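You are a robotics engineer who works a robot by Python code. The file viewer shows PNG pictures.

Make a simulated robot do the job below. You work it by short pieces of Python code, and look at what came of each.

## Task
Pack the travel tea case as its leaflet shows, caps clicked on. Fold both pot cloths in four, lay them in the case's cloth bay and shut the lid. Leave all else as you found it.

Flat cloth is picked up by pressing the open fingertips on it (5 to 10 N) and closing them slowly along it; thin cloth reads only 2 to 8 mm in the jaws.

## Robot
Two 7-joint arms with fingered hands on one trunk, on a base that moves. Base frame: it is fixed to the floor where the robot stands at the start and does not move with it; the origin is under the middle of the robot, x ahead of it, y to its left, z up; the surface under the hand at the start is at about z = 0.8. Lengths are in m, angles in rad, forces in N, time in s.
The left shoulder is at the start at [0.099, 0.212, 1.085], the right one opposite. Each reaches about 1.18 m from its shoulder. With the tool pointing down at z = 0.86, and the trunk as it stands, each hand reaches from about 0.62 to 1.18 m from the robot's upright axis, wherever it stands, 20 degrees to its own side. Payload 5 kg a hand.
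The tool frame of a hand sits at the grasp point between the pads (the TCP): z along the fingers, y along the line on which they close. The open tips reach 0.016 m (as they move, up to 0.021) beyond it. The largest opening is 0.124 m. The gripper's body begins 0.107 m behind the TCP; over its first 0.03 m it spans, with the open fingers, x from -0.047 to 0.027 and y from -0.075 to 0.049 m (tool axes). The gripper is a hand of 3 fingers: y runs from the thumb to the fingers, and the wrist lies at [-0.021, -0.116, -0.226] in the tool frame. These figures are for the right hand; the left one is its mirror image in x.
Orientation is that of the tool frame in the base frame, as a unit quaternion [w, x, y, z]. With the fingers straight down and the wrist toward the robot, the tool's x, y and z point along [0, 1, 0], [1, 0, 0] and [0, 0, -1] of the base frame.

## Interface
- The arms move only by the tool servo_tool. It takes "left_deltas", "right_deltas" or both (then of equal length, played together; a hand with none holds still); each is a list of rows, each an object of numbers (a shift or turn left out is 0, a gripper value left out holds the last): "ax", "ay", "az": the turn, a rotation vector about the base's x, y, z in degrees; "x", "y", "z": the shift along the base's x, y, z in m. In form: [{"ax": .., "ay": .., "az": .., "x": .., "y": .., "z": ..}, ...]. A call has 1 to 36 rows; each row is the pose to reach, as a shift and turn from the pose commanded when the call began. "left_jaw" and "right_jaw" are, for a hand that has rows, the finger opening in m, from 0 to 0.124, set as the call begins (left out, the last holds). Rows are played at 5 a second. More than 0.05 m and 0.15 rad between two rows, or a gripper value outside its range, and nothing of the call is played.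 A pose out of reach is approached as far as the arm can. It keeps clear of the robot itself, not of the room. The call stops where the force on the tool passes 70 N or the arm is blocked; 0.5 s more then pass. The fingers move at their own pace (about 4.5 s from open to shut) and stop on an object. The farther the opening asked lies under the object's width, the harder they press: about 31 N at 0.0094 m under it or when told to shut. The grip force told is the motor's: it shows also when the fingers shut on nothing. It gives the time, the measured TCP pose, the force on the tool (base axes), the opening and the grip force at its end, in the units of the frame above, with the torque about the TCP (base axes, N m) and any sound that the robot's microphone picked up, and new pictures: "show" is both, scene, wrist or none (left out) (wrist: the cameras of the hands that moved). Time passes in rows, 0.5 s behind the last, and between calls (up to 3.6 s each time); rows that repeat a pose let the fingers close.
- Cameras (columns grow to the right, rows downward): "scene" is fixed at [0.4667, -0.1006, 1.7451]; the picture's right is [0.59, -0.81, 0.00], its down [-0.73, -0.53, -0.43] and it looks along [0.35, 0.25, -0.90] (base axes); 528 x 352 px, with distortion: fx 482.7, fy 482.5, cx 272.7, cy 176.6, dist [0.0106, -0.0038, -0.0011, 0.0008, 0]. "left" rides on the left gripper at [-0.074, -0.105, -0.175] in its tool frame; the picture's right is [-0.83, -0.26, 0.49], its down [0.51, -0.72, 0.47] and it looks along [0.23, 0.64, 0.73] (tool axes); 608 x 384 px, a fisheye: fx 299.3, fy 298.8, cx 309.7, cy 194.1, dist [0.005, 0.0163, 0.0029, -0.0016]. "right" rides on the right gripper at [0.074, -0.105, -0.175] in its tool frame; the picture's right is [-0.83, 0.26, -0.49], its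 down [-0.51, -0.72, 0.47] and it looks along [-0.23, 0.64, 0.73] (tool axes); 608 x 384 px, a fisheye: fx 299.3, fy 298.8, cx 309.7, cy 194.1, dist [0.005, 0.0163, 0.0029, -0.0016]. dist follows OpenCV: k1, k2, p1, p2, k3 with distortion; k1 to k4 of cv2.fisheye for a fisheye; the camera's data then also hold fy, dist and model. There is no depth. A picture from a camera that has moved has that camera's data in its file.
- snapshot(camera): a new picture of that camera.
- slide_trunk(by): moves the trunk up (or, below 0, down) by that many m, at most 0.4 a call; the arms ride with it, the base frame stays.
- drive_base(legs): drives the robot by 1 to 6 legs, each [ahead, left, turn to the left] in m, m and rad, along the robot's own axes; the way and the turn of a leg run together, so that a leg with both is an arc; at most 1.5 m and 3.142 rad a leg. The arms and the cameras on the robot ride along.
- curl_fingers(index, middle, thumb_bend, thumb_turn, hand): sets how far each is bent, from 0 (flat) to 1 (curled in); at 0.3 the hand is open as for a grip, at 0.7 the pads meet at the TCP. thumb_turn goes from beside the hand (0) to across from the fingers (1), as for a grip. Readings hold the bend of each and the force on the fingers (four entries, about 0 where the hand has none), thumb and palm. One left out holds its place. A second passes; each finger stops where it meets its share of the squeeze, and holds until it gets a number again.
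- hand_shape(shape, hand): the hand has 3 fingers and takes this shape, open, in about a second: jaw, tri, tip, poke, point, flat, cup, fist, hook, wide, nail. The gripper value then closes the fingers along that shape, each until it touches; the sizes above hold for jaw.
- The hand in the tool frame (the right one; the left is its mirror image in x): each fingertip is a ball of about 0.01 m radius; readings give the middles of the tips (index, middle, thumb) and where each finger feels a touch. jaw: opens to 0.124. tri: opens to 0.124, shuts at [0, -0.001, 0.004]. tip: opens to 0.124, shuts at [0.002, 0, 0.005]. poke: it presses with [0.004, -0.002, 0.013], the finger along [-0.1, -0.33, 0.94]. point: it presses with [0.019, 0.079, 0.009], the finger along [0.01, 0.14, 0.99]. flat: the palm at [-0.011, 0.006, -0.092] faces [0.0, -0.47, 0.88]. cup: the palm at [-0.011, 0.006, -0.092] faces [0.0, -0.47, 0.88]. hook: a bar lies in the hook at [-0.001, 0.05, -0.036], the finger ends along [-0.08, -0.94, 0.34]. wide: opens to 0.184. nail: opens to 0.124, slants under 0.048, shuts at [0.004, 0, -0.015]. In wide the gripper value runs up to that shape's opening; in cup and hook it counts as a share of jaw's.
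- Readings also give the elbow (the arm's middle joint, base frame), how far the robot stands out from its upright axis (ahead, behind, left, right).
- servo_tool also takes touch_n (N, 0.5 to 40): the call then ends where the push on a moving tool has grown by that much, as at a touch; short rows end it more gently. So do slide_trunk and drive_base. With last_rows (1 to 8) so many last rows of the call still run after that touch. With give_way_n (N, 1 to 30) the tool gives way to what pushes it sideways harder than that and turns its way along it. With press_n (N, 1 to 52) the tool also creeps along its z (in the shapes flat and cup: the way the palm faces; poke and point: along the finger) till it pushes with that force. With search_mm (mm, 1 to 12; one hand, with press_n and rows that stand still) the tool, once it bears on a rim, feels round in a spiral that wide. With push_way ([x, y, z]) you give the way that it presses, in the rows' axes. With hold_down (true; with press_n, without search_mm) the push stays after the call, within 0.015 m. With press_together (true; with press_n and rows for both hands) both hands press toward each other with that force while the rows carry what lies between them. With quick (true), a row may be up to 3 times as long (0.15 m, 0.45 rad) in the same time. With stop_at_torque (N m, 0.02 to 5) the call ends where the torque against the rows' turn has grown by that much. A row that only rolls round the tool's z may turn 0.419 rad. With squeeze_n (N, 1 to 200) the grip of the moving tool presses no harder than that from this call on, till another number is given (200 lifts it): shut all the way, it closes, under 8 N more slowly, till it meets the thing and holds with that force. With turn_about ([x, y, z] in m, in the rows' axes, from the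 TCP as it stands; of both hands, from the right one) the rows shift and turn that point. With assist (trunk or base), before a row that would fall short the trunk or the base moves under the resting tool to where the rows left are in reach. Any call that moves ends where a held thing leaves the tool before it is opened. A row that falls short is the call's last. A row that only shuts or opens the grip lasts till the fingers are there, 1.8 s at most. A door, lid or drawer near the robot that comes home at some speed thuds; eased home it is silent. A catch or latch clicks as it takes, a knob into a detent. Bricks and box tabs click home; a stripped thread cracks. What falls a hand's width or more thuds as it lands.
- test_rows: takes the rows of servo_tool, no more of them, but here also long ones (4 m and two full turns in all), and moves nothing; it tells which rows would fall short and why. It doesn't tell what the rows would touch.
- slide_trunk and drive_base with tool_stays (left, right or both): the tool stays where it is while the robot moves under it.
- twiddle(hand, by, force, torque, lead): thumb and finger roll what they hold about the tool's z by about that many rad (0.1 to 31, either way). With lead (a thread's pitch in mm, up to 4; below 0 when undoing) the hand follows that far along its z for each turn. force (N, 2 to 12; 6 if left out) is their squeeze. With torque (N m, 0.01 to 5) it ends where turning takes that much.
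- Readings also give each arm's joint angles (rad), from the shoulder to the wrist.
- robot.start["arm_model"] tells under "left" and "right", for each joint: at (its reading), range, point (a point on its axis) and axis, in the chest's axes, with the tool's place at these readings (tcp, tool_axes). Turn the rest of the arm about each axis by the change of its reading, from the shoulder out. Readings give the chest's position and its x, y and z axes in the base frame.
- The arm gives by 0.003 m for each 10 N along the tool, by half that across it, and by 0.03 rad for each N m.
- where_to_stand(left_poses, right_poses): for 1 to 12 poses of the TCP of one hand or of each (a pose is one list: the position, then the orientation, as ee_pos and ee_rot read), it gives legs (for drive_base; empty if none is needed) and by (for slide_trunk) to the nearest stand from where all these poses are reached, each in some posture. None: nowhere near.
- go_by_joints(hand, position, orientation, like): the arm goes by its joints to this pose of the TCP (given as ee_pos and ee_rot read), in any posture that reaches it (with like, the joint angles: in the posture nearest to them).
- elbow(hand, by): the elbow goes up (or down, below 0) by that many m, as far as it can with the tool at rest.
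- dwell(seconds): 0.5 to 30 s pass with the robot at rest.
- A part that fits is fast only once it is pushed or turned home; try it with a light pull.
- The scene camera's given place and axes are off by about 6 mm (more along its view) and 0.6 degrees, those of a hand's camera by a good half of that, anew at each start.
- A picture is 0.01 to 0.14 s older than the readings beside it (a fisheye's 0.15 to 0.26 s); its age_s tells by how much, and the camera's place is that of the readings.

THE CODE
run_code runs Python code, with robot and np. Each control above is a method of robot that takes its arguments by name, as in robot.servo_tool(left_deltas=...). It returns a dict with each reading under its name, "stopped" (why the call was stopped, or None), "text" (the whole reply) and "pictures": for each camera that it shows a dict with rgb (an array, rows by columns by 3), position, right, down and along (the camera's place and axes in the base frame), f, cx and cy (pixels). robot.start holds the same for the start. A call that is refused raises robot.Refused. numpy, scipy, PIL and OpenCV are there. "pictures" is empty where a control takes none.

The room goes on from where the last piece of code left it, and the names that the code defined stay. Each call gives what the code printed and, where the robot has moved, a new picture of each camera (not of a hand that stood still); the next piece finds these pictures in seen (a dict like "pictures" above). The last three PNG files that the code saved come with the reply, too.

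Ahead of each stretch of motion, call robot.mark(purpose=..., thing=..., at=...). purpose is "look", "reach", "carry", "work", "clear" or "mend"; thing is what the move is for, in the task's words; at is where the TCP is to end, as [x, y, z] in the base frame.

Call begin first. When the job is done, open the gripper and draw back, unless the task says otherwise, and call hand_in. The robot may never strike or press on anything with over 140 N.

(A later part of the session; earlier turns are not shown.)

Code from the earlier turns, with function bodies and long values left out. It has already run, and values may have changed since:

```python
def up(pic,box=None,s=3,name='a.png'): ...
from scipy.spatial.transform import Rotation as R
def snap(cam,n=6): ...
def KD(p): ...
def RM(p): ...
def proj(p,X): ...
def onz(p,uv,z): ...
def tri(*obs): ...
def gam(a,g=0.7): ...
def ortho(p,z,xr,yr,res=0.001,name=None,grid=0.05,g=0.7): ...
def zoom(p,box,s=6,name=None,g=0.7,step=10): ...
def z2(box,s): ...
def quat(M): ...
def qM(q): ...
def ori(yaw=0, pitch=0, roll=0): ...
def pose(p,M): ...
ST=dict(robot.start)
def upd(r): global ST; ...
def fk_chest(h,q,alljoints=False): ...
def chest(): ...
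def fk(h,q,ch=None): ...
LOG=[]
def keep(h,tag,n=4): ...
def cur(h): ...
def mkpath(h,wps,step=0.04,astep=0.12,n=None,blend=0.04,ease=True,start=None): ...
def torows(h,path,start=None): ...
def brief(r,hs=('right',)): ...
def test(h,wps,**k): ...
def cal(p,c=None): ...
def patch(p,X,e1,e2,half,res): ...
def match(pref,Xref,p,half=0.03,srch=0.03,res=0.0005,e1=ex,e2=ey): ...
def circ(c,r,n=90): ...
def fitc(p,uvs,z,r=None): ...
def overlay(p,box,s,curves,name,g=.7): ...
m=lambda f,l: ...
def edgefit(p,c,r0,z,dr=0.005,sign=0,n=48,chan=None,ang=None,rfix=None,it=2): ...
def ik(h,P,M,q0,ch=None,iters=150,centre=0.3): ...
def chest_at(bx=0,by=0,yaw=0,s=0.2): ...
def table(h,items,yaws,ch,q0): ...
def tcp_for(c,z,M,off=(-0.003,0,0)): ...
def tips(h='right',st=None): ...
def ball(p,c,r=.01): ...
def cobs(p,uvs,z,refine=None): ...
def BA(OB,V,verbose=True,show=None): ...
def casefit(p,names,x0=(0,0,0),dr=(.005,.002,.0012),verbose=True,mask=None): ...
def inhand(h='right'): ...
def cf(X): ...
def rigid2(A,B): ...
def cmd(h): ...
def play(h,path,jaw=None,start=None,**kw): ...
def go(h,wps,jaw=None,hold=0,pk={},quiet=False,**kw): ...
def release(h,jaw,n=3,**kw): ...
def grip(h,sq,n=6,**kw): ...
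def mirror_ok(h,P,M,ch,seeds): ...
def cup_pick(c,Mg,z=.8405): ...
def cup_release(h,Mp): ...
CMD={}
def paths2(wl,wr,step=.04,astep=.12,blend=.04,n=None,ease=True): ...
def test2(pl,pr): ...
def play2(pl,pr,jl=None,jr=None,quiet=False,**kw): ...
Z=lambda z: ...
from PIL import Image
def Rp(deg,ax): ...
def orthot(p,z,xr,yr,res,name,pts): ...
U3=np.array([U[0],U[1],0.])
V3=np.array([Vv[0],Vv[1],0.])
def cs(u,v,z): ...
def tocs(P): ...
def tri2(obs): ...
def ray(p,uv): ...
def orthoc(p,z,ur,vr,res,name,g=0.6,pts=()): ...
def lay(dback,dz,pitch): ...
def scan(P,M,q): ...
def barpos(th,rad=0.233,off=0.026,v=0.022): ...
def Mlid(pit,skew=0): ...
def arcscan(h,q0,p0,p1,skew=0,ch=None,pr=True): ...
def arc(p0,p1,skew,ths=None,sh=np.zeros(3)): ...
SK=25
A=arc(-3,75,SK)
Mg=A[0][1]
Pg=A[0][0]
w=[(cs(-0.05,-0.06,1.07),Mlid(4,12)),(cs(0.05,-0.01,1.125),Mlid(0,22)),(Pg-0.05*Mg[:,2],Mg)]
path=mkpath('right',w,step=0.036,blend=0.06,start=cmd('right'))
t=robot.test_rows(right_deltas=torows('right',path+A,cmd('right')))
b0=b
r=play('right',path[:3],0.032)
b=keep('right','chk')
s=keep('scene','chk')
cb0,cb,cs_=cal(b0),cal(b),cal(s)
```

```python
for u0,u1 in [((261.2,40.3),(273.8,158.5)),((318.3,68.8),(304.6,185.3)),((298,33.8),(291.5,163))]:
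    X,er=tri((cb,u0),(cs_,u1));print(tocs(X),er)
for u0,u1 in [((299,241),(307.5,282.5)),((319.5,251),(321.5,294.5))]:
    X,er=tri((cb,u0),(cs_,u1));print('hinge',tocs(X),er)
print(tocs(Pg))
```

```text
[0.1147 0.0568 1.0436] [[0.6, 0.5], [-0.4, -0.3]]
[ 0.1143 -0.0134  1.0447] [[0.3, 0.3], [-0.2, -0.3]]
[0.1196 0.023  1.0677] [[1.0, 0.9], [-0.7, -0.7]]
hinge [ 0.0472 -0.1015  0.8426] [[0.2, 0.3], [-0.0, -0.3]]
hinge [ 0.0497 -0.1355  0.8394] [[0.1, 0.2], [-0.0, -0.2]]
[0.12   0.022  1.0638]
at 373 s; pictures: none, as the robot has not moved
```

```python
w=[(cs(-0.03,-0.05,1.085),Mlid(3,14)),(cs(0.05,-0.01,1.125),Mlid(0,22)),(cs(0.1196,0.022,1.0675)-0.045*Mg[:,2],Mg)]
r=go('right',w,pk=dict(step=0.034,blend=0.05))
b1=b
b=keep('right','hd');s=keep('scene','hd')
zoom(b,(180,160,400,384),4,'b.png',step=20,g=0.6)
print(proj(cal(b),[cs(0.1147,0.0568,1.0436),cs(0.1143,-0.0134,1.0447),cs(0.1196,0.022,1.0677)]).round(1))
zoom(s,(220,90,360,220),6,'c.png',step=20,g=0.6);
```

```text
t 375.2 stopped: None
  right pos [0.7804, 0.049, 1.1065] rot [-0.162, 0.742, 0.635, 0.144] F [-0.1, 0.0, 0.1] T [0.02, -0.02, -0.02] w 0.0336 grip 0.1 ff [0.1, 0.0, 0.0, 0.1, 0.1, 0.0] q [2.201, 0.932, -1.822, 1.735, -1.614, 0.787, -2.19]
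  > right joints allow a turn about the tool's z of: [5.76, -0.349]
[[253.1 266.9]
 [326.9 290.3]
 [291.7 263.8]]
at 375 s; pictures: scene, right, b.png, c.png
```

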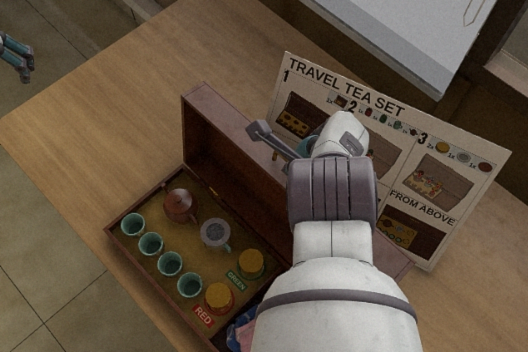

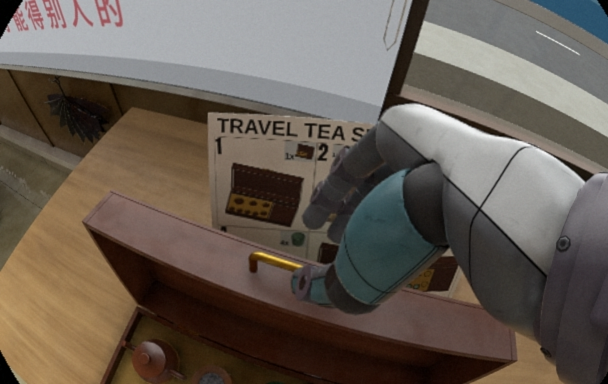

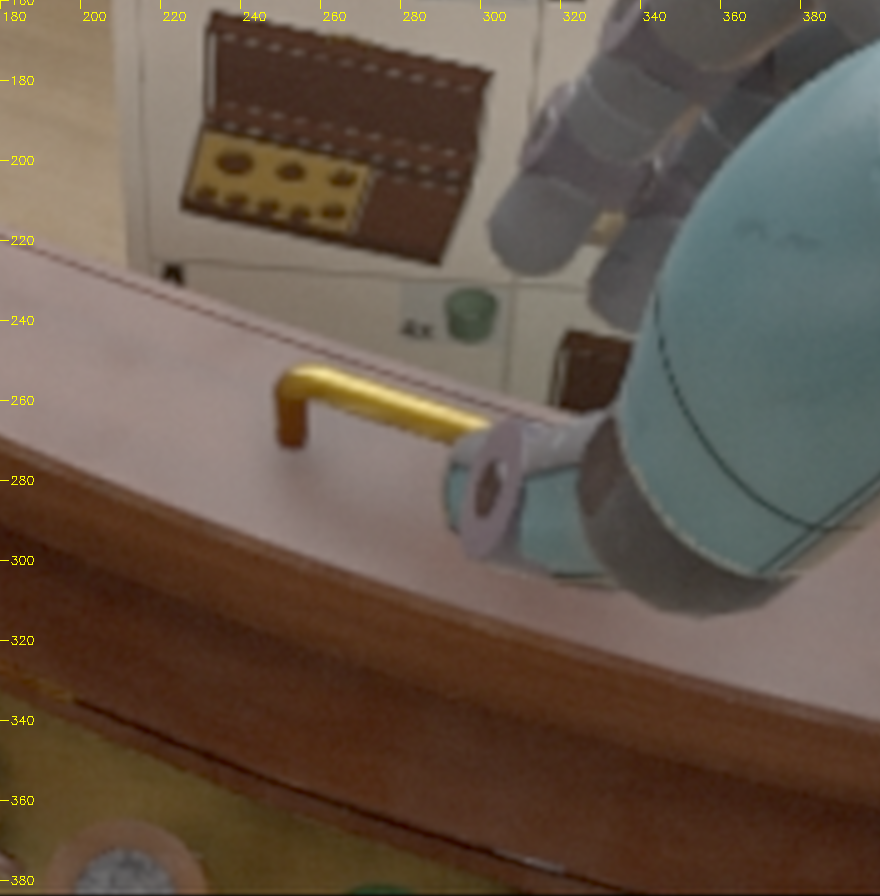

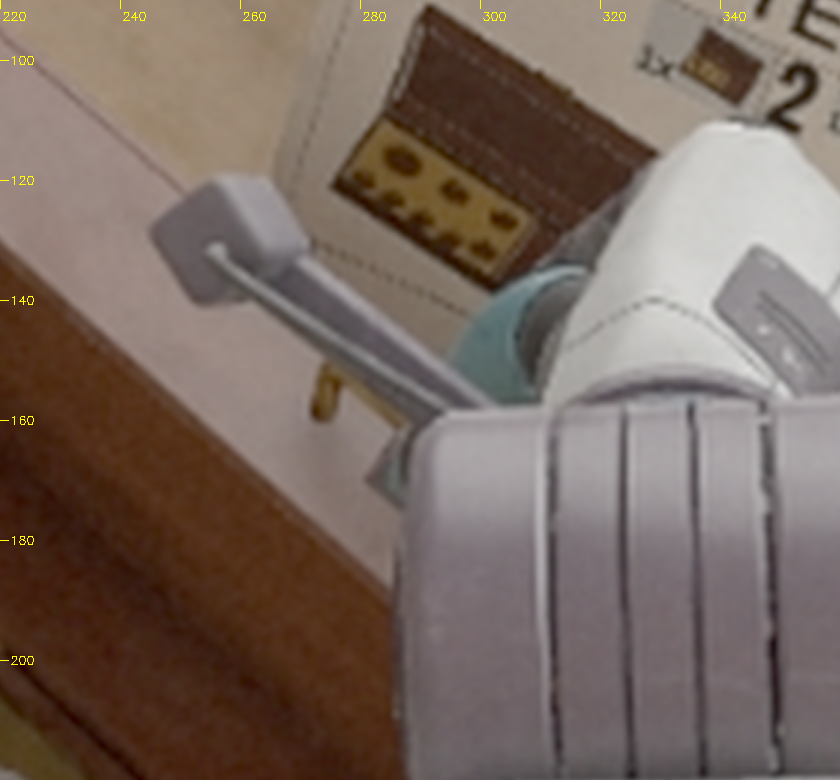

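```python
Pb=cs(0.1188,0.023,1.0662)
Pg=Pb-0.0005*Mg[:,2]+Z(0.0015)   # allow for the arm's sag
r=go('right',[(Pg-0.012*Mg[:,2],Mg)],pk=dict(step=0.012),quiet=True)
r=go('right',[(Pg,Mg)],pk=dict(step=0.005),touch_n=3)
r=grip('right',15,8)
brief(r,('right',));print(tocs(cur('right')[0]),[tocs(t_) for t_ in tips('right')])
b=keep('right','hd');zoom(b,(220,170,400,330),5,'b.png',step=20,g=0.6);
```

```text
t 377.7 stopped: None
  right pos [0.7802, 0.0689, 1.0656] rot [-0.161, 0.743, 0.634, 0.143] F [-0.1, 0.0, 0.0] T [0.01, -0.01, -0.02] w 0.0336 grip 0.1 ff [0.0, 0.1, 0.0, 0.0, 0.1, 0.1] q [2.152, 0.908, -1.85, 1.754, -1.705, 0.731, -2.11]
  > right joints allow a turn about the tool's z of: [5.934, -0.524]
grip w 0.0 force 15.0 [10.9, 1.2, 0.0, 0.1, 12.6, 0.0] [[0.0112, 0.0019, 0.002], [-0.0122, -0.0007, -0.0046], [0.0008, -0.0057, -0.0018]] [-1.6, 0.5, -0.3] None
t 380.7 stopped: None
  right pos [0.78, 0.0687, 1.0648] rot [-0.161, 0.744, 0.633, 0.143] F [-1.6, 0.5, -0.3] T [0.01, -0.02, -0.13] w 0.0 grip 15.0 ff [10.9, 1.2, 0.0, 0.1, 12.6, 0.0] q [2.152, 0.908, -1.852, 1.756, -1.712, 0.731, -2.101]
  > left_mean force: [0.17, -0.38, 0.24]
  > right_mean force: [-0.48, 0.21, -0.06]
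  > right_touch: [[0.0112, 0.0019, 0.002], [-0.0122, -0.0007, -0.0046], [0.0008, -0.0057, -0.0018]]
  > right joints allow a turn about the tool's z of: [5.934, -0.524]
[0.1189 0.0229 1.0648] [array([0.1269, 0.0331, 1.0634]), array([0.1206, 0.0106, 1.0553]), array([0.1071, 0.0242, 1.0629])]
at 381 s; pictures: scene, right, b.png
```

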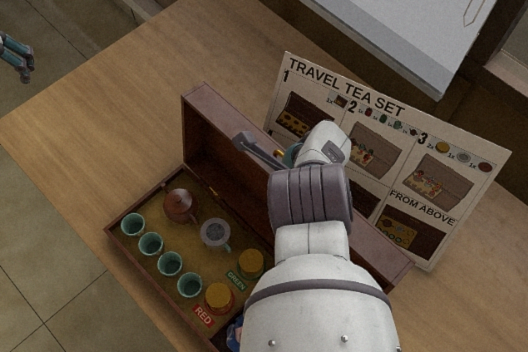

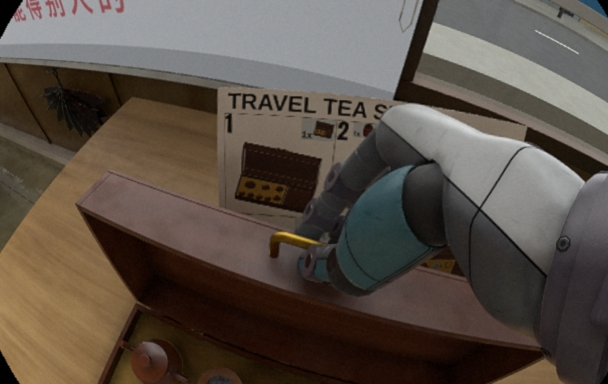

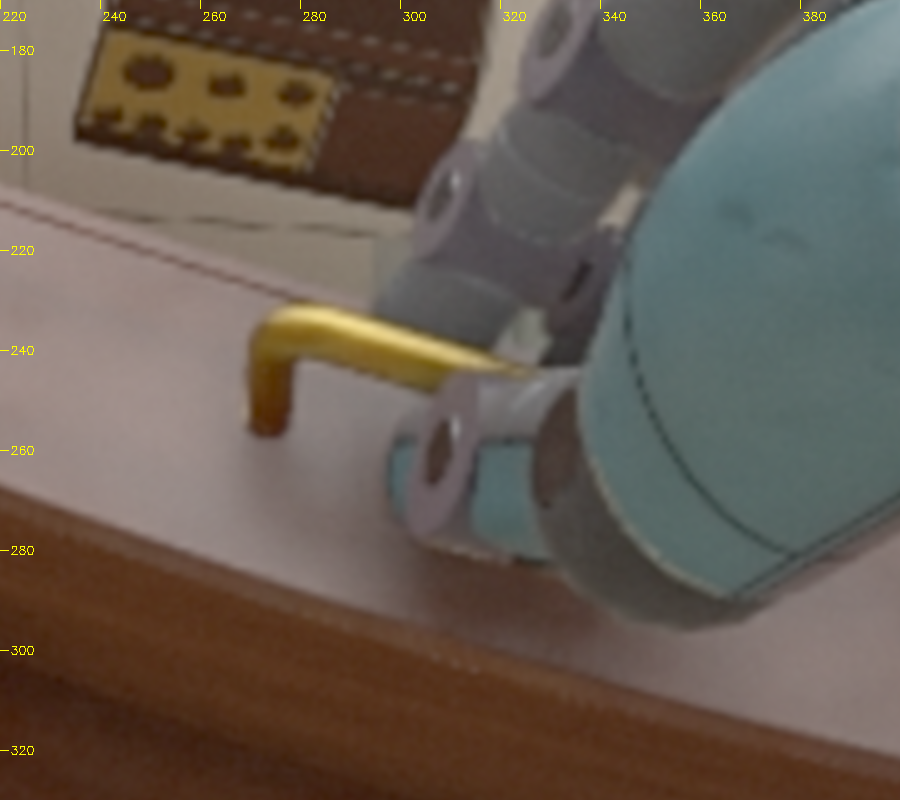

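```python
tb=np.array([0,-0.002,-0.002])
Pm,Mm=cur('right');sag=cmd('right')[0]-Pm
bar0=Pm+Mm@tb;HG=np.array([0.049,0.840]);hp=cs(HG[0],0.023,HG[1])
print(tocs(bar0),sag,np.linalg.norm(bar0-hp))
corr=np.zeros(3)
def lidpose(ph):
    # ph: degrees closed from the open stop
    Q=R.from_rotvec(-np.radians(ph)*V3).as_matrix()
    M=Mlid(-3+81*ph/101,SK)
    return hp+Q@(bar0-hp)-M@tb+sag+corr,M
print([tocs(lidpose(x)[0]) for x in (0,12,50,90,101)])
t=robot.test_rows(right_deltas=torows('right',[lidpose(x) for x in np.linspace(3,103,30)],cmd('right')));print(t['text'][:300])
def lidF():
    F=np.array(ST['right_contact_force']);P,M=cur('right');rv=P+M@tb-hp;rv-=V3*(rv@V3);rv/=np.linalg.norm(rv);tv=np.cross(-V3,rv)
    print('radial %.1f tang %.1f side %.1f'%(F@rv,F@tv,F@V3),tocs(P),ST['right_touch'],ST['right_finger forces'],ST['right_elbow'])
```

```text
[0.117  0.022  1.0667] [-9.93500730e-05 -7.00920560e-05  3.35253286e-03] 0.2367179652007115
[array([0.1188, 0.0228, 1.0682]), array([0.0705, 0.0228, 1.0777]), array([-0.0784,  0.0228,  1.041 ]), array([-0.1754,  0.0228,  0.9126]), array([-0.1844,  0.0228,  0.8684])]
every row is in reach
right fingertips at the last pose, as now bent (base frame): [[0.484, 0.124, 0.866], [0.487, 0.101, 0.859], [0.481, 0.115, 0.846]]
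at 381 s; pictures: scene
```

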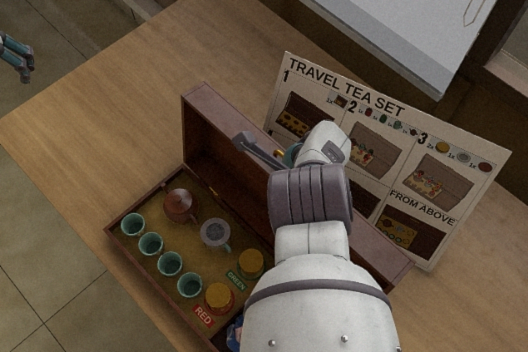

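```python
robot.mark(purpose='work',thing='case lid',at=list(lidpose(101)[0]))
r=play('right',[lidpose(x) for x in np.linspace(1.2,12,10)],touch_n=9);brief(r,('right',));lidF()
```

```text
t 383.3 stopped: stopped in row 10 (right hand): the force on the tool changed by as much as was asked; the commanded pose now lies on the row's line, as far along as the tool got
  right pos [0.7405, 0.0751, 1.0739] rot [-0.106, 0.733, 0.644, 0.192] F [0.2, 0.7, -7.9] T [0.01, -0.04, -0.14] w 0.0 grip 14.9 ff [10.9, 1.5, 0.0, 0.1, 12.4, 0.0] q [2.135, 1.019, -1.829, 1.955, -2.016, 0.684, -1.892]
  > right_touch: [[0.0108, 0.002, 0.0028], [-0.0124, -0.0003, -0.0053], [0.0012, -0.0048, -0.0009]]
  > right joints allow a turn about the tool's z of: [5.76, -0.349]
  > stopped in row 10 (right hand): the force on the tool changed by as much as was asked; the commanded pose now lies on the row's line, as far along as the tool got
radial -7.8 tang -1.0 side 0.7 [0.0789 0.0232 1.0739] [[0.0108, 0.002, 0.0028], [-0.0124, -0.0003, -0.0053], [0.0012, -0.0048, -0.0009]] [10.9, 1.5, 0.0, 0.1, 12.4, 0.0] [0.2369, -0.2781, 1.32]
at 383 s; pictures: scene, right
```

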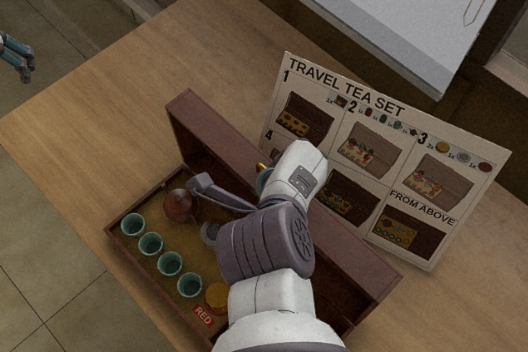

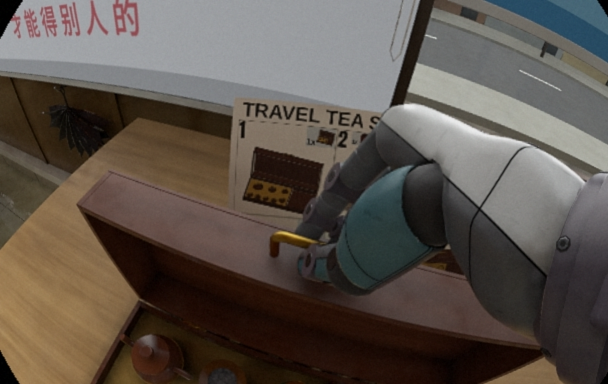

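```python
def phnow():
    P,M=cur('right');a_=bar0-hp;b_=P+M@tb-hp;return np.degrees(np.arctan2(np.cross(a_,b_)@(-V3),a_@b_))
print(phnow())
sag=Z(0.0006)
CMD['right']=None
ph=phnow()
r=play('right',[lidpose(x) for x in np.r_[ph+1,np.linspace(ph+3,35,9),36]]);brief(r,('right',));lidF();print(phnow())
```

```text
9.98248024264267
t 385.9 stopped: None
  right pos [0.6361, 0.0918, 1.0634] rot [0.029, 0.69, 0.656, 0.305] F [4.0, 4.2, -7.7] T [0.04, -0.01, -0.06] w 0.0 grip 14.6 ff [10.4, 2.3, 0.0, 0.0, 12.8, 0.0] q [1.784, 1.262, -1.618, 2.342, -2.869, 0.695, -1.438]
  > right_touch: [[0.0094, 0.0022, 0.0014], [-0.0124, -0.0012, -0.0045], [0.0018, -0.0059, -0.0008]]
  > right joints allow a turn about the tool's z of: [5.411, -1.396]
radial -8.4 tang -0.6 side 4.8 [-0.0268  0.024   1.0634] [[0.0094, 0.0022, 0.0014], [-0.0124, -0.0012, -0.0045], [0.0018, -0.0059, -0.0008]] [10.4, 2.3, 0.0, 0.0, 12.8, 0.0] [0.127, -0.3111, 1.2478]
35.983633755128096
at 386 s; pictures: scene, right
```

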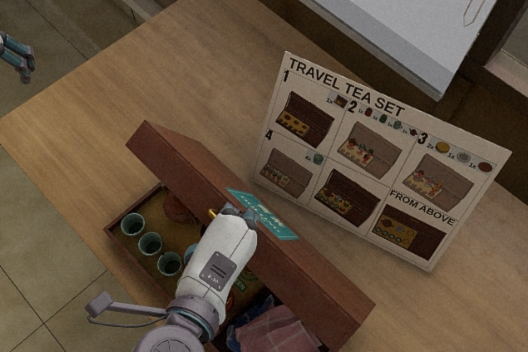

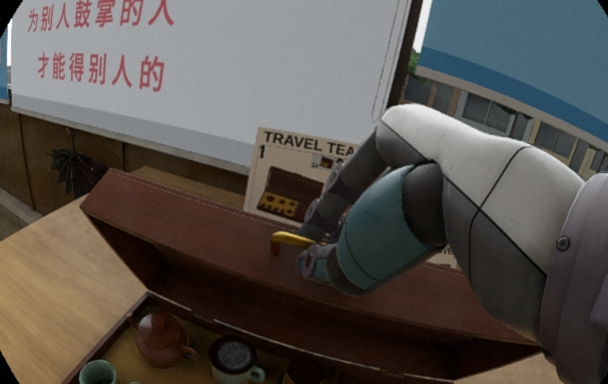

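```python
HG=np.array([0.0525,0.840]);hp=cs(HG[0],0.023,HG[1]);corr=0.0015*V3;sag=Z(0.0)
ph=phnow();print(ph)
r=play('right',[lidpose(x) for x in np.r_[ph+1,np.linspace(ph+3,59,9),60]]);brief(r,('right',));lidF();print(phnow())
```

```text
35.96198953651533
t 389.1 stopped: None
  right pos [0.554, 0.1046, 1.0101] rot [0.156, 0.629, 0.651, 0.396] F [3.8, 7.0, -3.8] T [0.0, -0.01, -0.16] w 0.0 grip 14.8 ff [10.6, 1.1, 0.0, 0.1, 11.7, 0.1] q [0.152, 0.67, -0.077, 2.461, -2.866, 0.539, -2.464]
  > right_touch: [[0.0089, 0.0015, 0.0007], [-0.0113, -0.0021, 0.0], [0.0015, -0.0057, -0.0033]]
  > right joints allow a turn about the tool's z of: [0.175, -0.873]
radial -4.6 tang 0.7 side 7.5 [-0.1099  0.0243  1.0101] [[0.0089, 0.0015, 0.0007], [-0.0113, -0.0021, 0.0], [0.0015, -0.0057, -0.0033]] [10.6, 1.1, 0.0, 0.1, 11.7, 0.1] [-0.0718, -0.117, 0.9112]
60.0581942002529
at 389 s; pictures: scene, right
```

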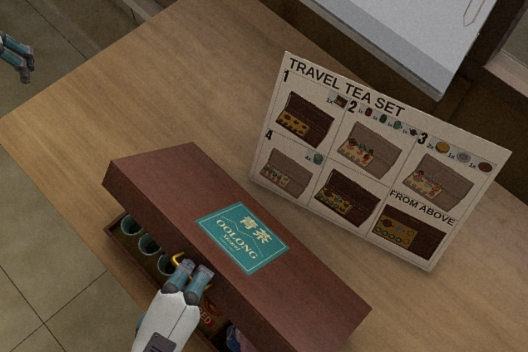

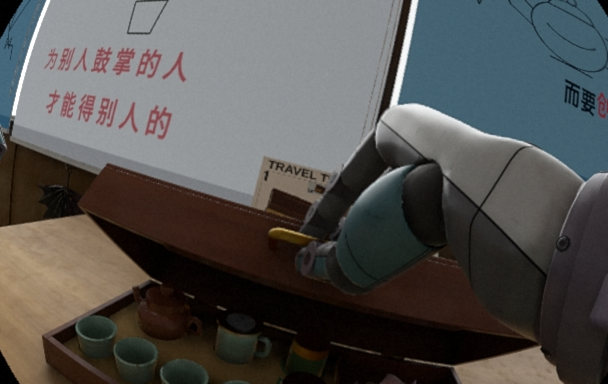

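```python
corr=0.0035*V3+0.001*U3
ph=phnow()
r=play('right',[lidpose(x) for x in np.r_[ph+1,np.linspace(ph+3,87,11),88]]);brief(r,('right',));lidF();print(phnow())
b=keep('right','lid');zoom(b,(0,130,400,384),2.5,'b.png',step=0,g=0.55);
```

```text
t 392.1 stopped: None
  right pos [0.4952, 0.1134, 0.9148] rot [0.297, 0.539, 0.618, 0.489] F [3.2, 4.2, -1.8] T [0.09, 0.0, -0.16] w 0.0 grip 14.8 ff [9.5, 0.1, 0.1, 0.0, 12.7, 0.0] q [-0.138, 0.508, -0.099, 2.229, -2.883, -0.267, -2.855]
  > right_touch: [[0.0108, 0.001, 0.0], -, [0.0, -0.0059, -0.0047]]
  > right joints allow a turn about the tool's z of: [0.698, -0.175]
radial -3.0 tang 0.9 side 4.6 [-0.1694  0.0242  0.9148] [[0.0108, 0.001, 0.0], None, [0.0, -0.0059, -0.0047]] [9.5, 0.1, 0.1, 0.0, 12.7, 0.0] [-0.183, -0.027, 0.9061]
87.71122301046546
at 392 s; pictures: scene, right, b.png
```

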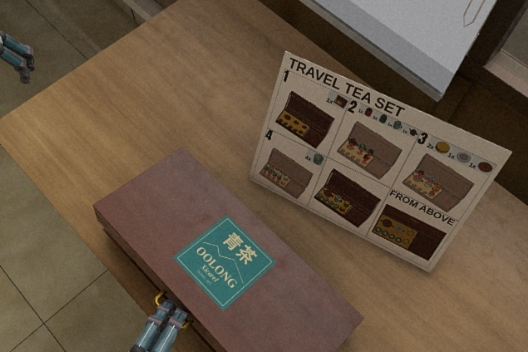

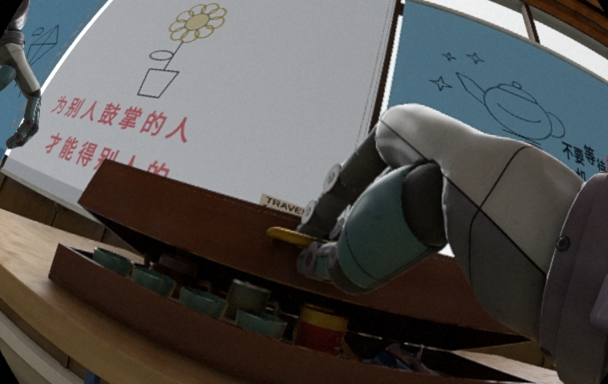

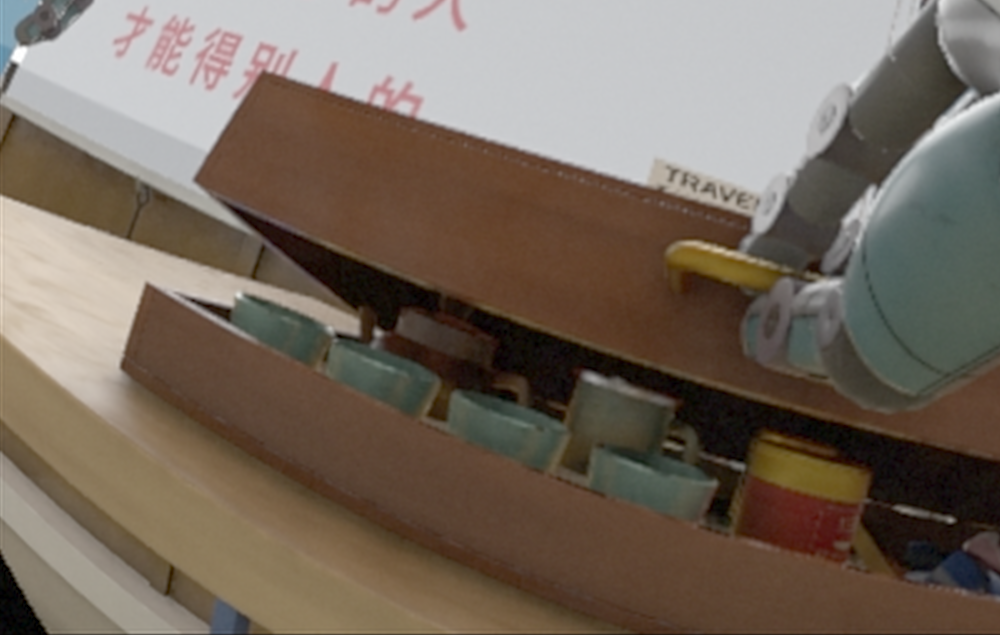

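```python
corr=0.0045*V3+0.0015*U3
ph=phnow()
path=[lidpose(x) for x in np.r_[np.linspace(ph+1.2,97,8),np.arange(97.7,103.5,0.7)]]
t=robot.test_rows(right_deltas=torows('right',path,cmd('right')));print(t['text'][:300])
if 'every row' in t['text']:
    r=play('right',path,touch_n=7);brief(r,('right',));lidF();print(phnow());print(r.get('heard'))
    b=keep('right','lid');zoom(b,(0,130,500,384),2.2,'b.png',step=0,g=0.55);
```

```text
every row is in reach
right fingertips at the last pose, as now bent (base frame): [[0.488, 0.129, 0.859], [0.49, 0.104, 0.851], [0.486, 0.119, 0.843]]
t 395.4 stopped: stopped in row 14 (right hand): the force on the tool changed by as much as was asked; the commanded pose now lies on the row's line, as far along as the tool got
  right pos [0.4856, 0.1164, 0.8687] rot [0.355, 0.489, 0.596, 0.529] F [-1.0, -1.8, -1.6] T [0.08, 0.07, -0.14] w 0.0 grip 15.4 ff [9.6, 6.2, 0.0, 0.0, 13.6, 0.1] q [-0.101, 0.522, -0.204, 2.035, -2.859, -0.614, -2.972]
  > right_touch: [[0.0111, 0.001, -0.0011], [-0.0158, -0.0017, 0.0052], [-0.0006, -0.0054, -0.0037]]
  > right joints allow a turn about the tool's z of: [0.873, 0.0]
  > heard: thud
  > stopped in row 14 (right hand): the force on the tool changed by as much as was asked; the commanded pose now lies on the row's line, as far along as the tool got
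radial 0.5 tang 1.7 side -1.9 [-0.1793  0.0257  0.8687] [[0.0111, 0.001, -0.0011], [-0.0158, -0.0017, 0.0052], [-0.0006, -0.0054, -0.0037]] [9.6, 6.2, 0.0, 0.0, 13.6, 0.1] [-0.17, -0.0331, 0.901]
99.27613508921728
thud
at 395 s; pictures: scene, right, b.png
```

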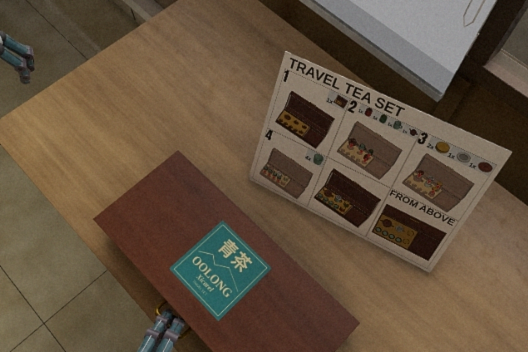

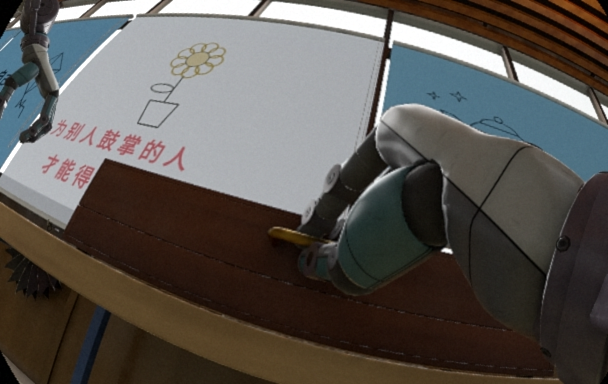

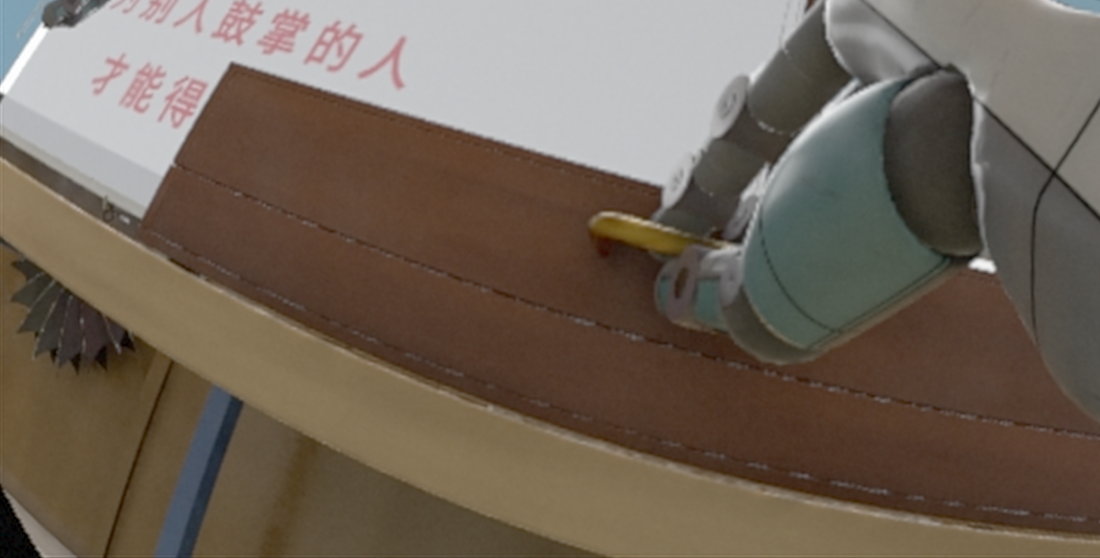

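```python
zoom(b,(50,150,210,290),6,'a.png',step=0,g=0.55)
CMD['right']=None
P,M=cur('right')
w=[(P-0.035*M[:,2],M),(P-0.075*M[:,2]+Z(0.03)-0.03*V3,Mlid(62,28))]
path=mkpath('right',w,step=0.016,start=(P,M),blend=0.015)
t=robot.test_rows(right_deltas=torows('right',path,(P,M)));print(t['text'][:300],tocs(path[-1][0]))
if 'every row' in t['text']:
    robot.mark(purpose='clear',thing='case lid',at=list(path[-1][0]))
    r=play('right',[(P,M)]*4,0.032);brief(r,('right',))
    r=play('right',path,0.06);brief(r,('right',))
b=keep('right','end');s=keep('scene','end');zoom(b,(0,100,608,384),2,'b.png',step=0,g=0.55);
```

```text
every row is in reach
right fingertips at the last pose, as now bent (base frame): [[0.415, 0.077, 0.918], [0.415, 0.053, 0.908], [0.409, 0.067, 0.902]] [-0.2458 -0.0359  0.9128]
t 398.3 stopped: None
  right pos [0.4805, 0.1165, 0.8705] rot [0.358, 0.489, 0.593, 0.53] F [-13.7, 0.7, 1.6] T [0.04, -0.19, -0.41] w 0.0336 grip 0.0 ff [3.0, 16.4, 0.1, 0.1, 0.0, 0.0] q [-0.112, 0.517, -0.199, 2.039, -2.859, -0.625, -2.978]
  > left_mean force: [0.15, -0.32, 0.05]
  > right_mean force: [-6.24, 0.46, -0.1]
  > right_touch: [[0.0085, 0.019, 0.0027], [-0.0225, 0.0221, 0.0144], -]
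  > right joints allow a turn about the tool's z of: [0.873, 0.0]
t 400.4 stopped: None
  right pos [0.4112, 0.067, 0.9129] rot [0.244, 0.547, 0.641, 0.48] F [0.1, 0.1, 0.4] T [-0.01, 0.04, -0.03] w 0.0611 grip 0.0 ff [0.1, 0.1, 0.1, 0.0, 0.1, 0.0] q [-0.403, 0.717, 0.051, 2.295, -2.697, -0.375, -2.843]
  > right joints allow a turn about the tool's z of: [0.873, -0.524]
  > heard: thud
at 400 s; pictures: scene, right, a.png, b.png
```

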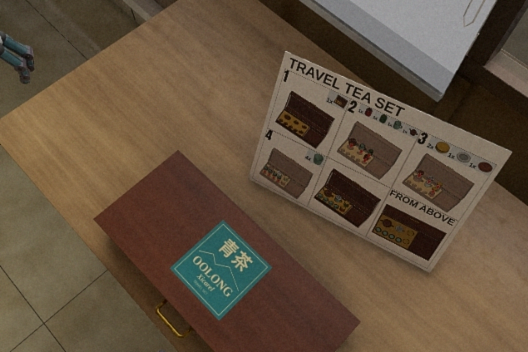

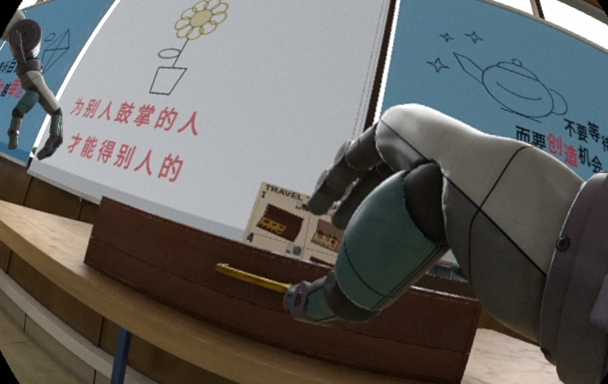

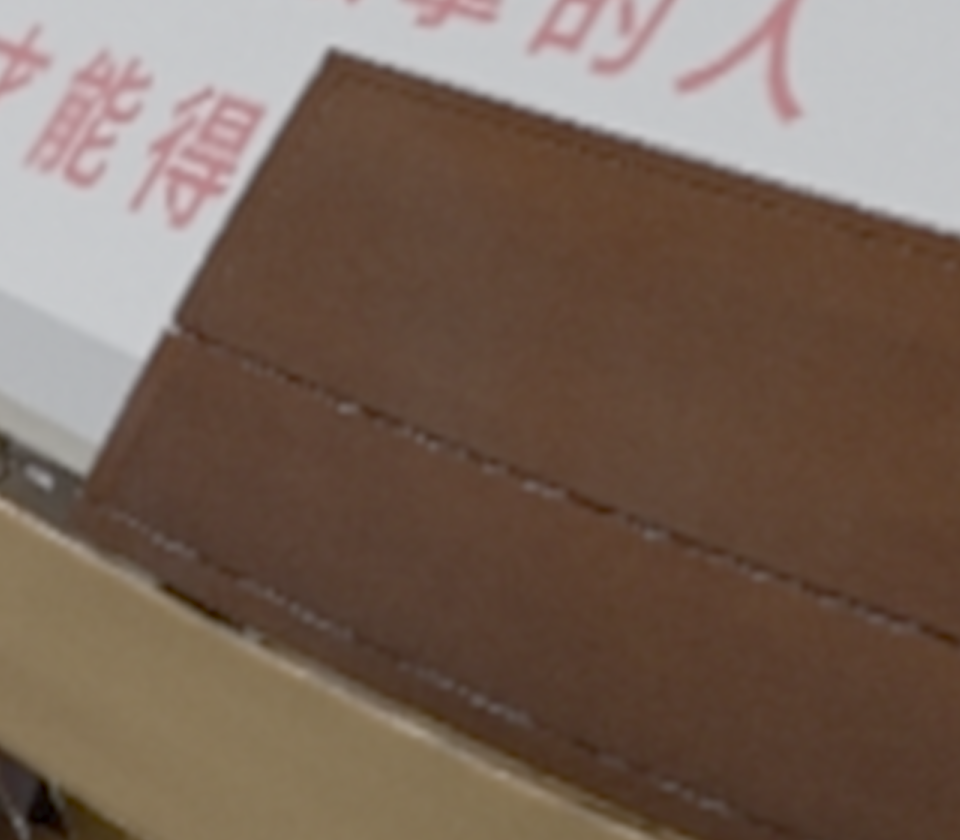

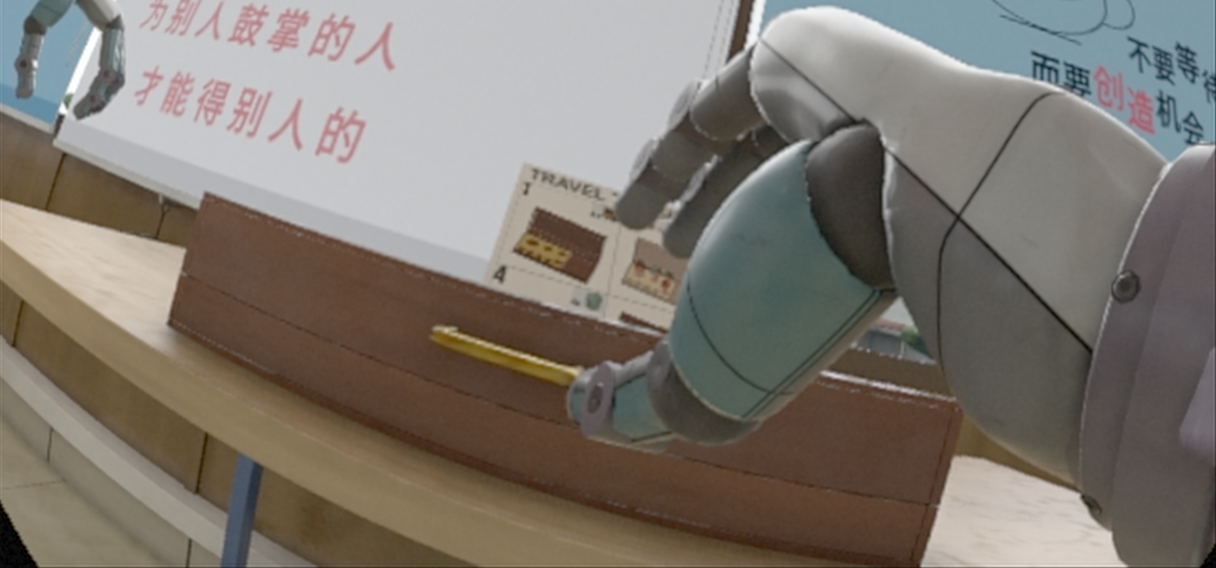

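```python
a=keep('left','end',8);b=keep('right','end',8);s=keep('scene','end')
print(proj(cal(a),[cs(-0.161,0.261,0.838),cs(0.05,0.261,0.838)]))
uv=proj(cal(a),[cs(-0.161,0.261,0.838),cs(0.05,0.261,0.838)]);c=uv.mean(0).astype(int)
zoom(a,(max(c[0]-90,0),max(c[1]-60,0),min(c[0]+90,608),c[1]+70),5.5,'a.png',step=0,g=0.55)
im1=zoom(b,(70,185,150,275),6,None,step=0,g=0.55);im2=zoom(b,(410,280,490,370),6,None,step=0,g=0.55)
Image.fromarray(np.hstack([im1,im2])).save('b.png')
cs_=cal(s)
for uv in [(93.5,218),(178,151),(359,323)]: print(tocs(onz(cs_,uv,0.895)))
s0=robot.start['pictures']['scene']['rgb']
Image.fromarray(np.vstack([s0,s['rgb']])).resize((1056,1408),Image.BICUBIC).save('c.png')
```

```text
[[535.94211674  54.15284819]
 [407.20446592  41.99988235]]
[-0.1578  0.2633  0.895 ]
[0.0484 0.2596 0.895 ]
[ 0.0457 -0.2182  0.895 ]
at 400 s; pictures: a.png, b.png, c.png
```

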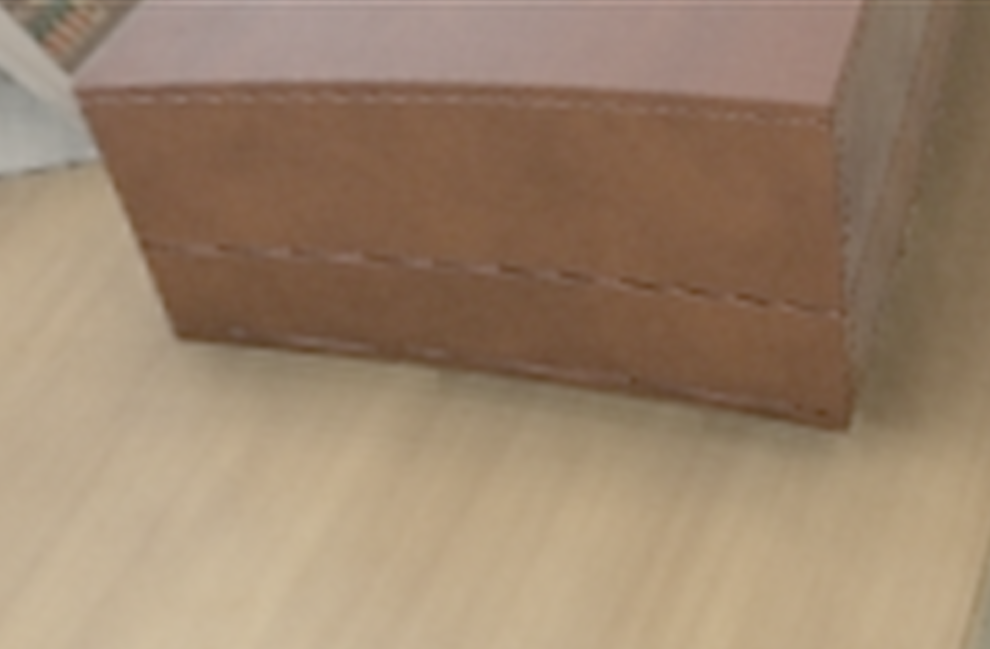

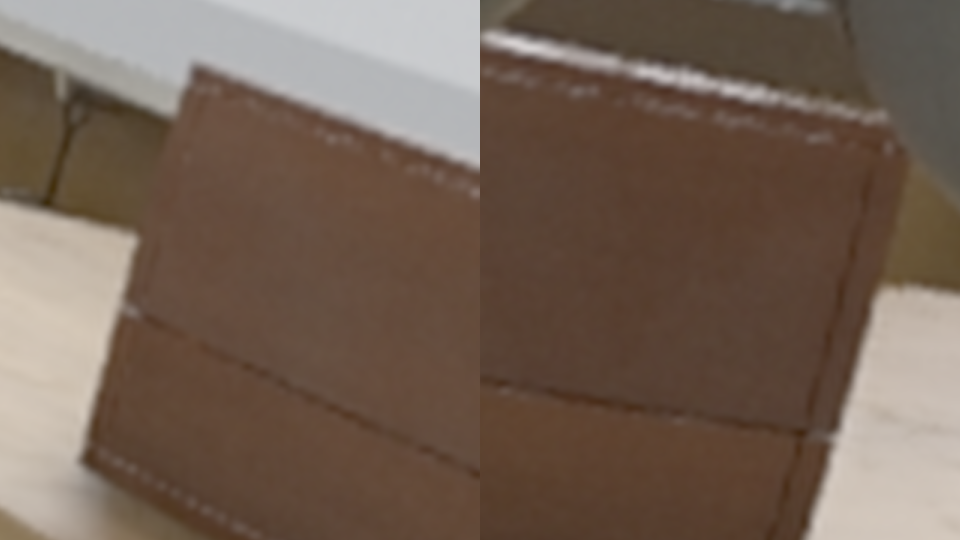

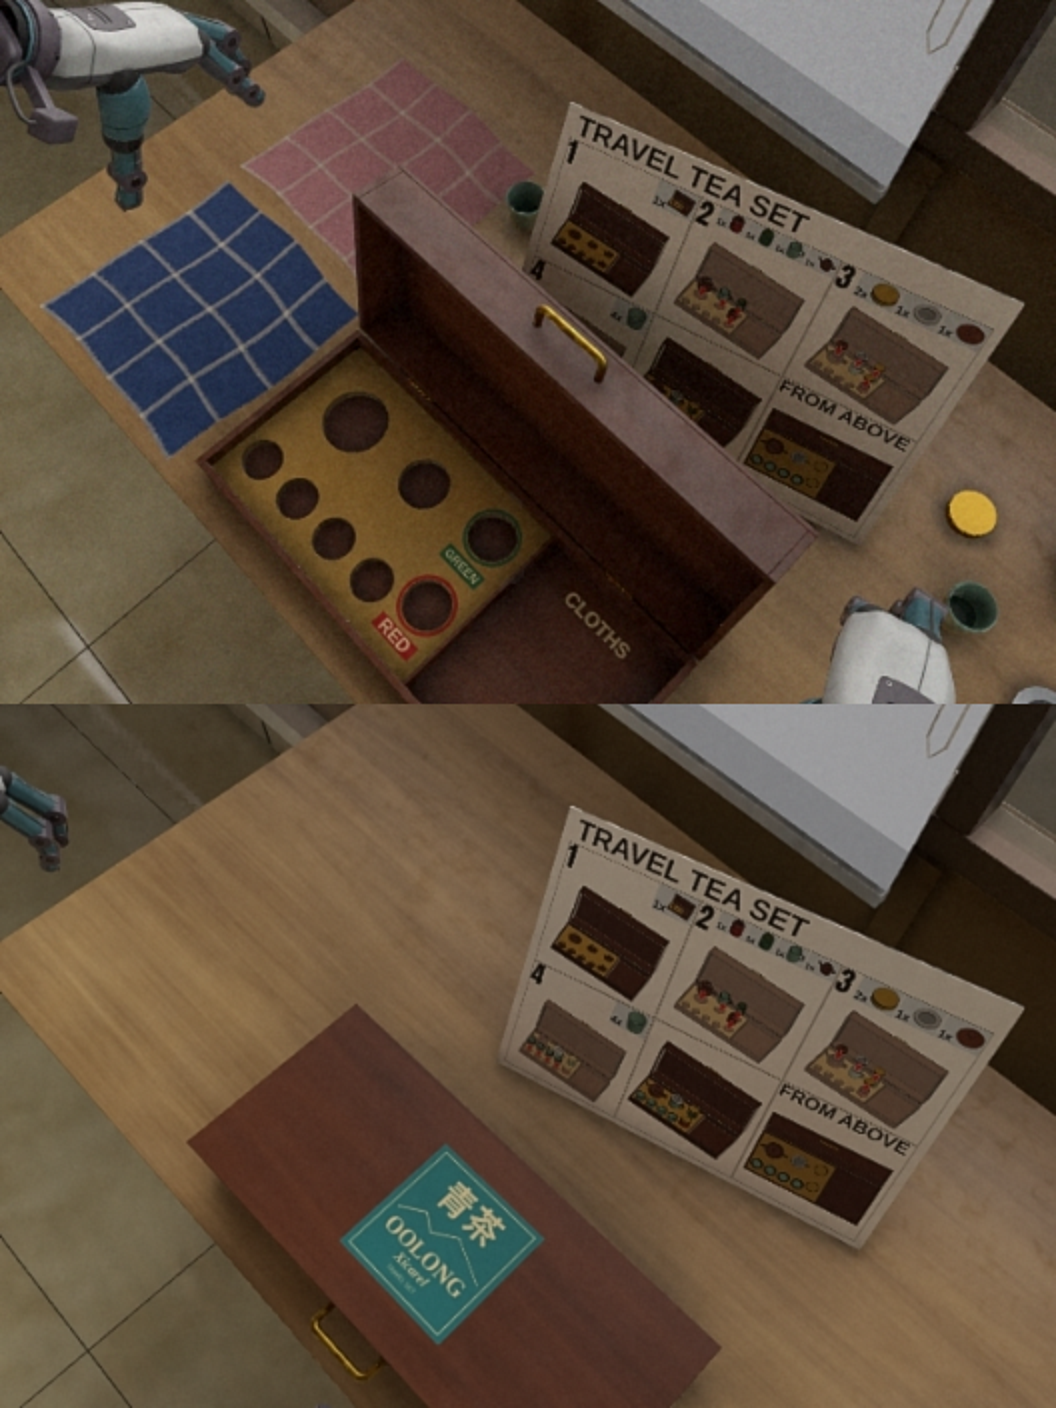

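```python
w=[(cs(-0.27,-0.10,0.985),Mlid(48,30))]
path=mkpath('right',w,step=0.025,start=cmd('right'))
t=robot.test_rows(right_deltas=torows('right',path,cmd('right')));print(t['text'][:300])
if 'every row' in t['text']:
    robot.mark(purpose='clear',thing='case lid',at=list(path[-1][0]))
    r=play('right',path,0.09);brief(r,('right',))
s=keep('scene','end',10)
zoom(s,(240,110,470,285),5,'c.png',step=0,g=0.6);
```

```text
every row is in reach
right fingertips at the last pose, as now bent (base frame): [[0.405, 0.013, 1.014], [0.411, -0.009, 1.006], [0.353, 0.012, 0.952]]
t 402.1 stopped: None
  right pos [0.3777, 0.0073, 0.9848] rot [0.141, 0.597, 0.66, 0.434] F [0.2, 0.5, 0.1] T [0.0, 0.02, -0.08] w 0.0915 grip 0.0 ff [0.0, 0.1, 0.0, 0.1, 0.1, 0.0] q [-0.744, 0.899, 0.504, 2.459, -2.506, -0.19, -2.611]
  > right joints allow a turn about the tool's z of: [0.175, -0.698]
at 402 s; pictures: scene, right, c.png
```

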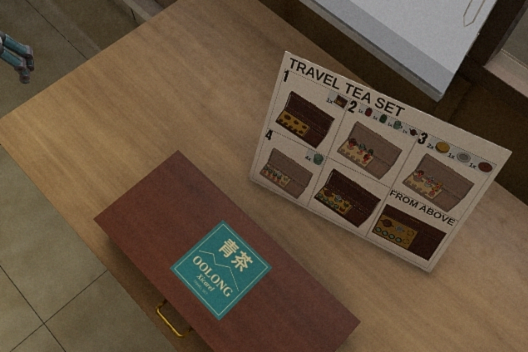

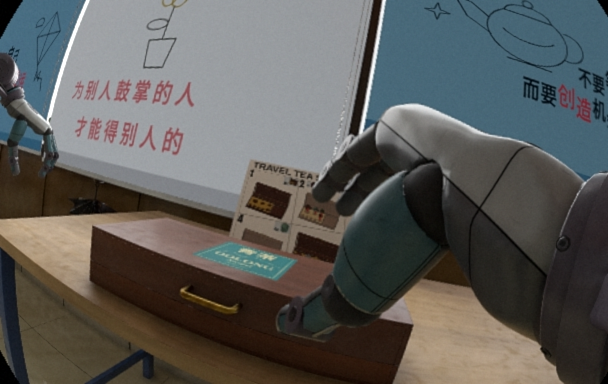

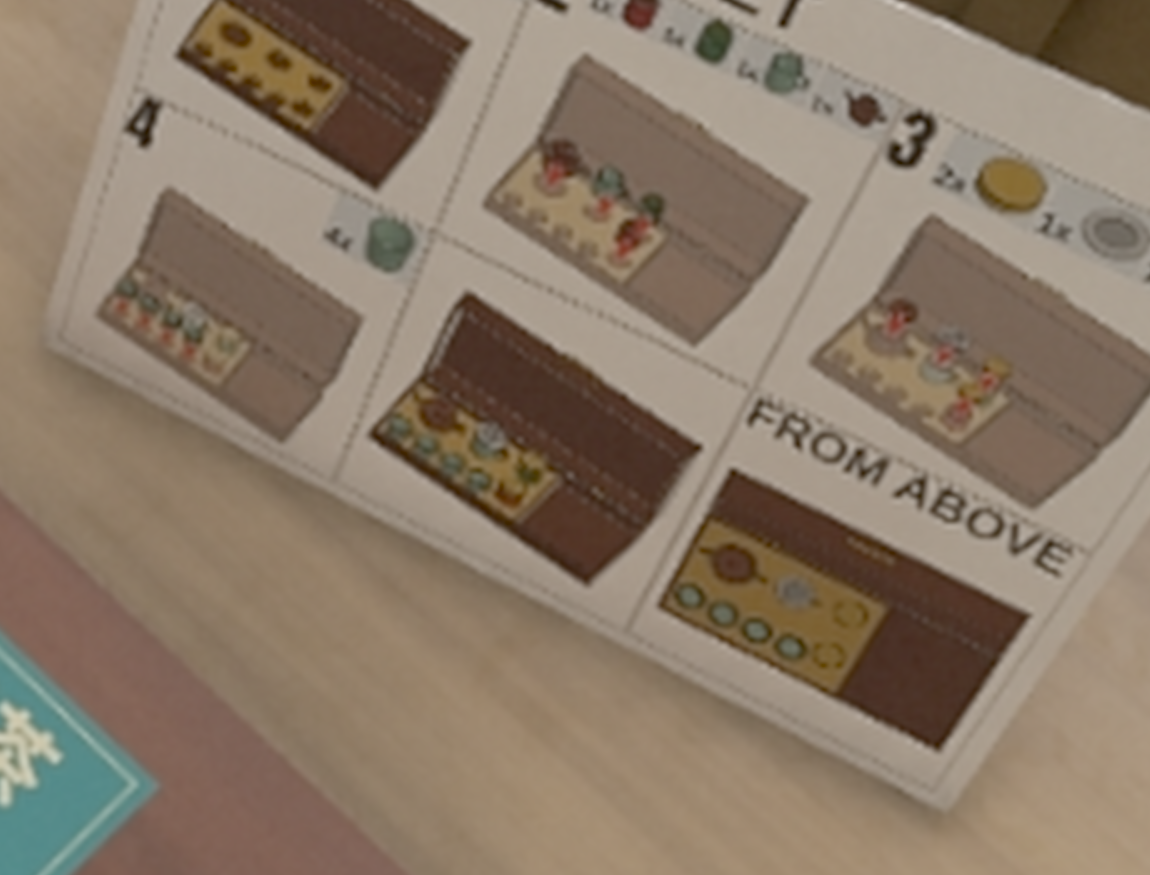

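Request:
hand_in()

```text
Handed in.
```

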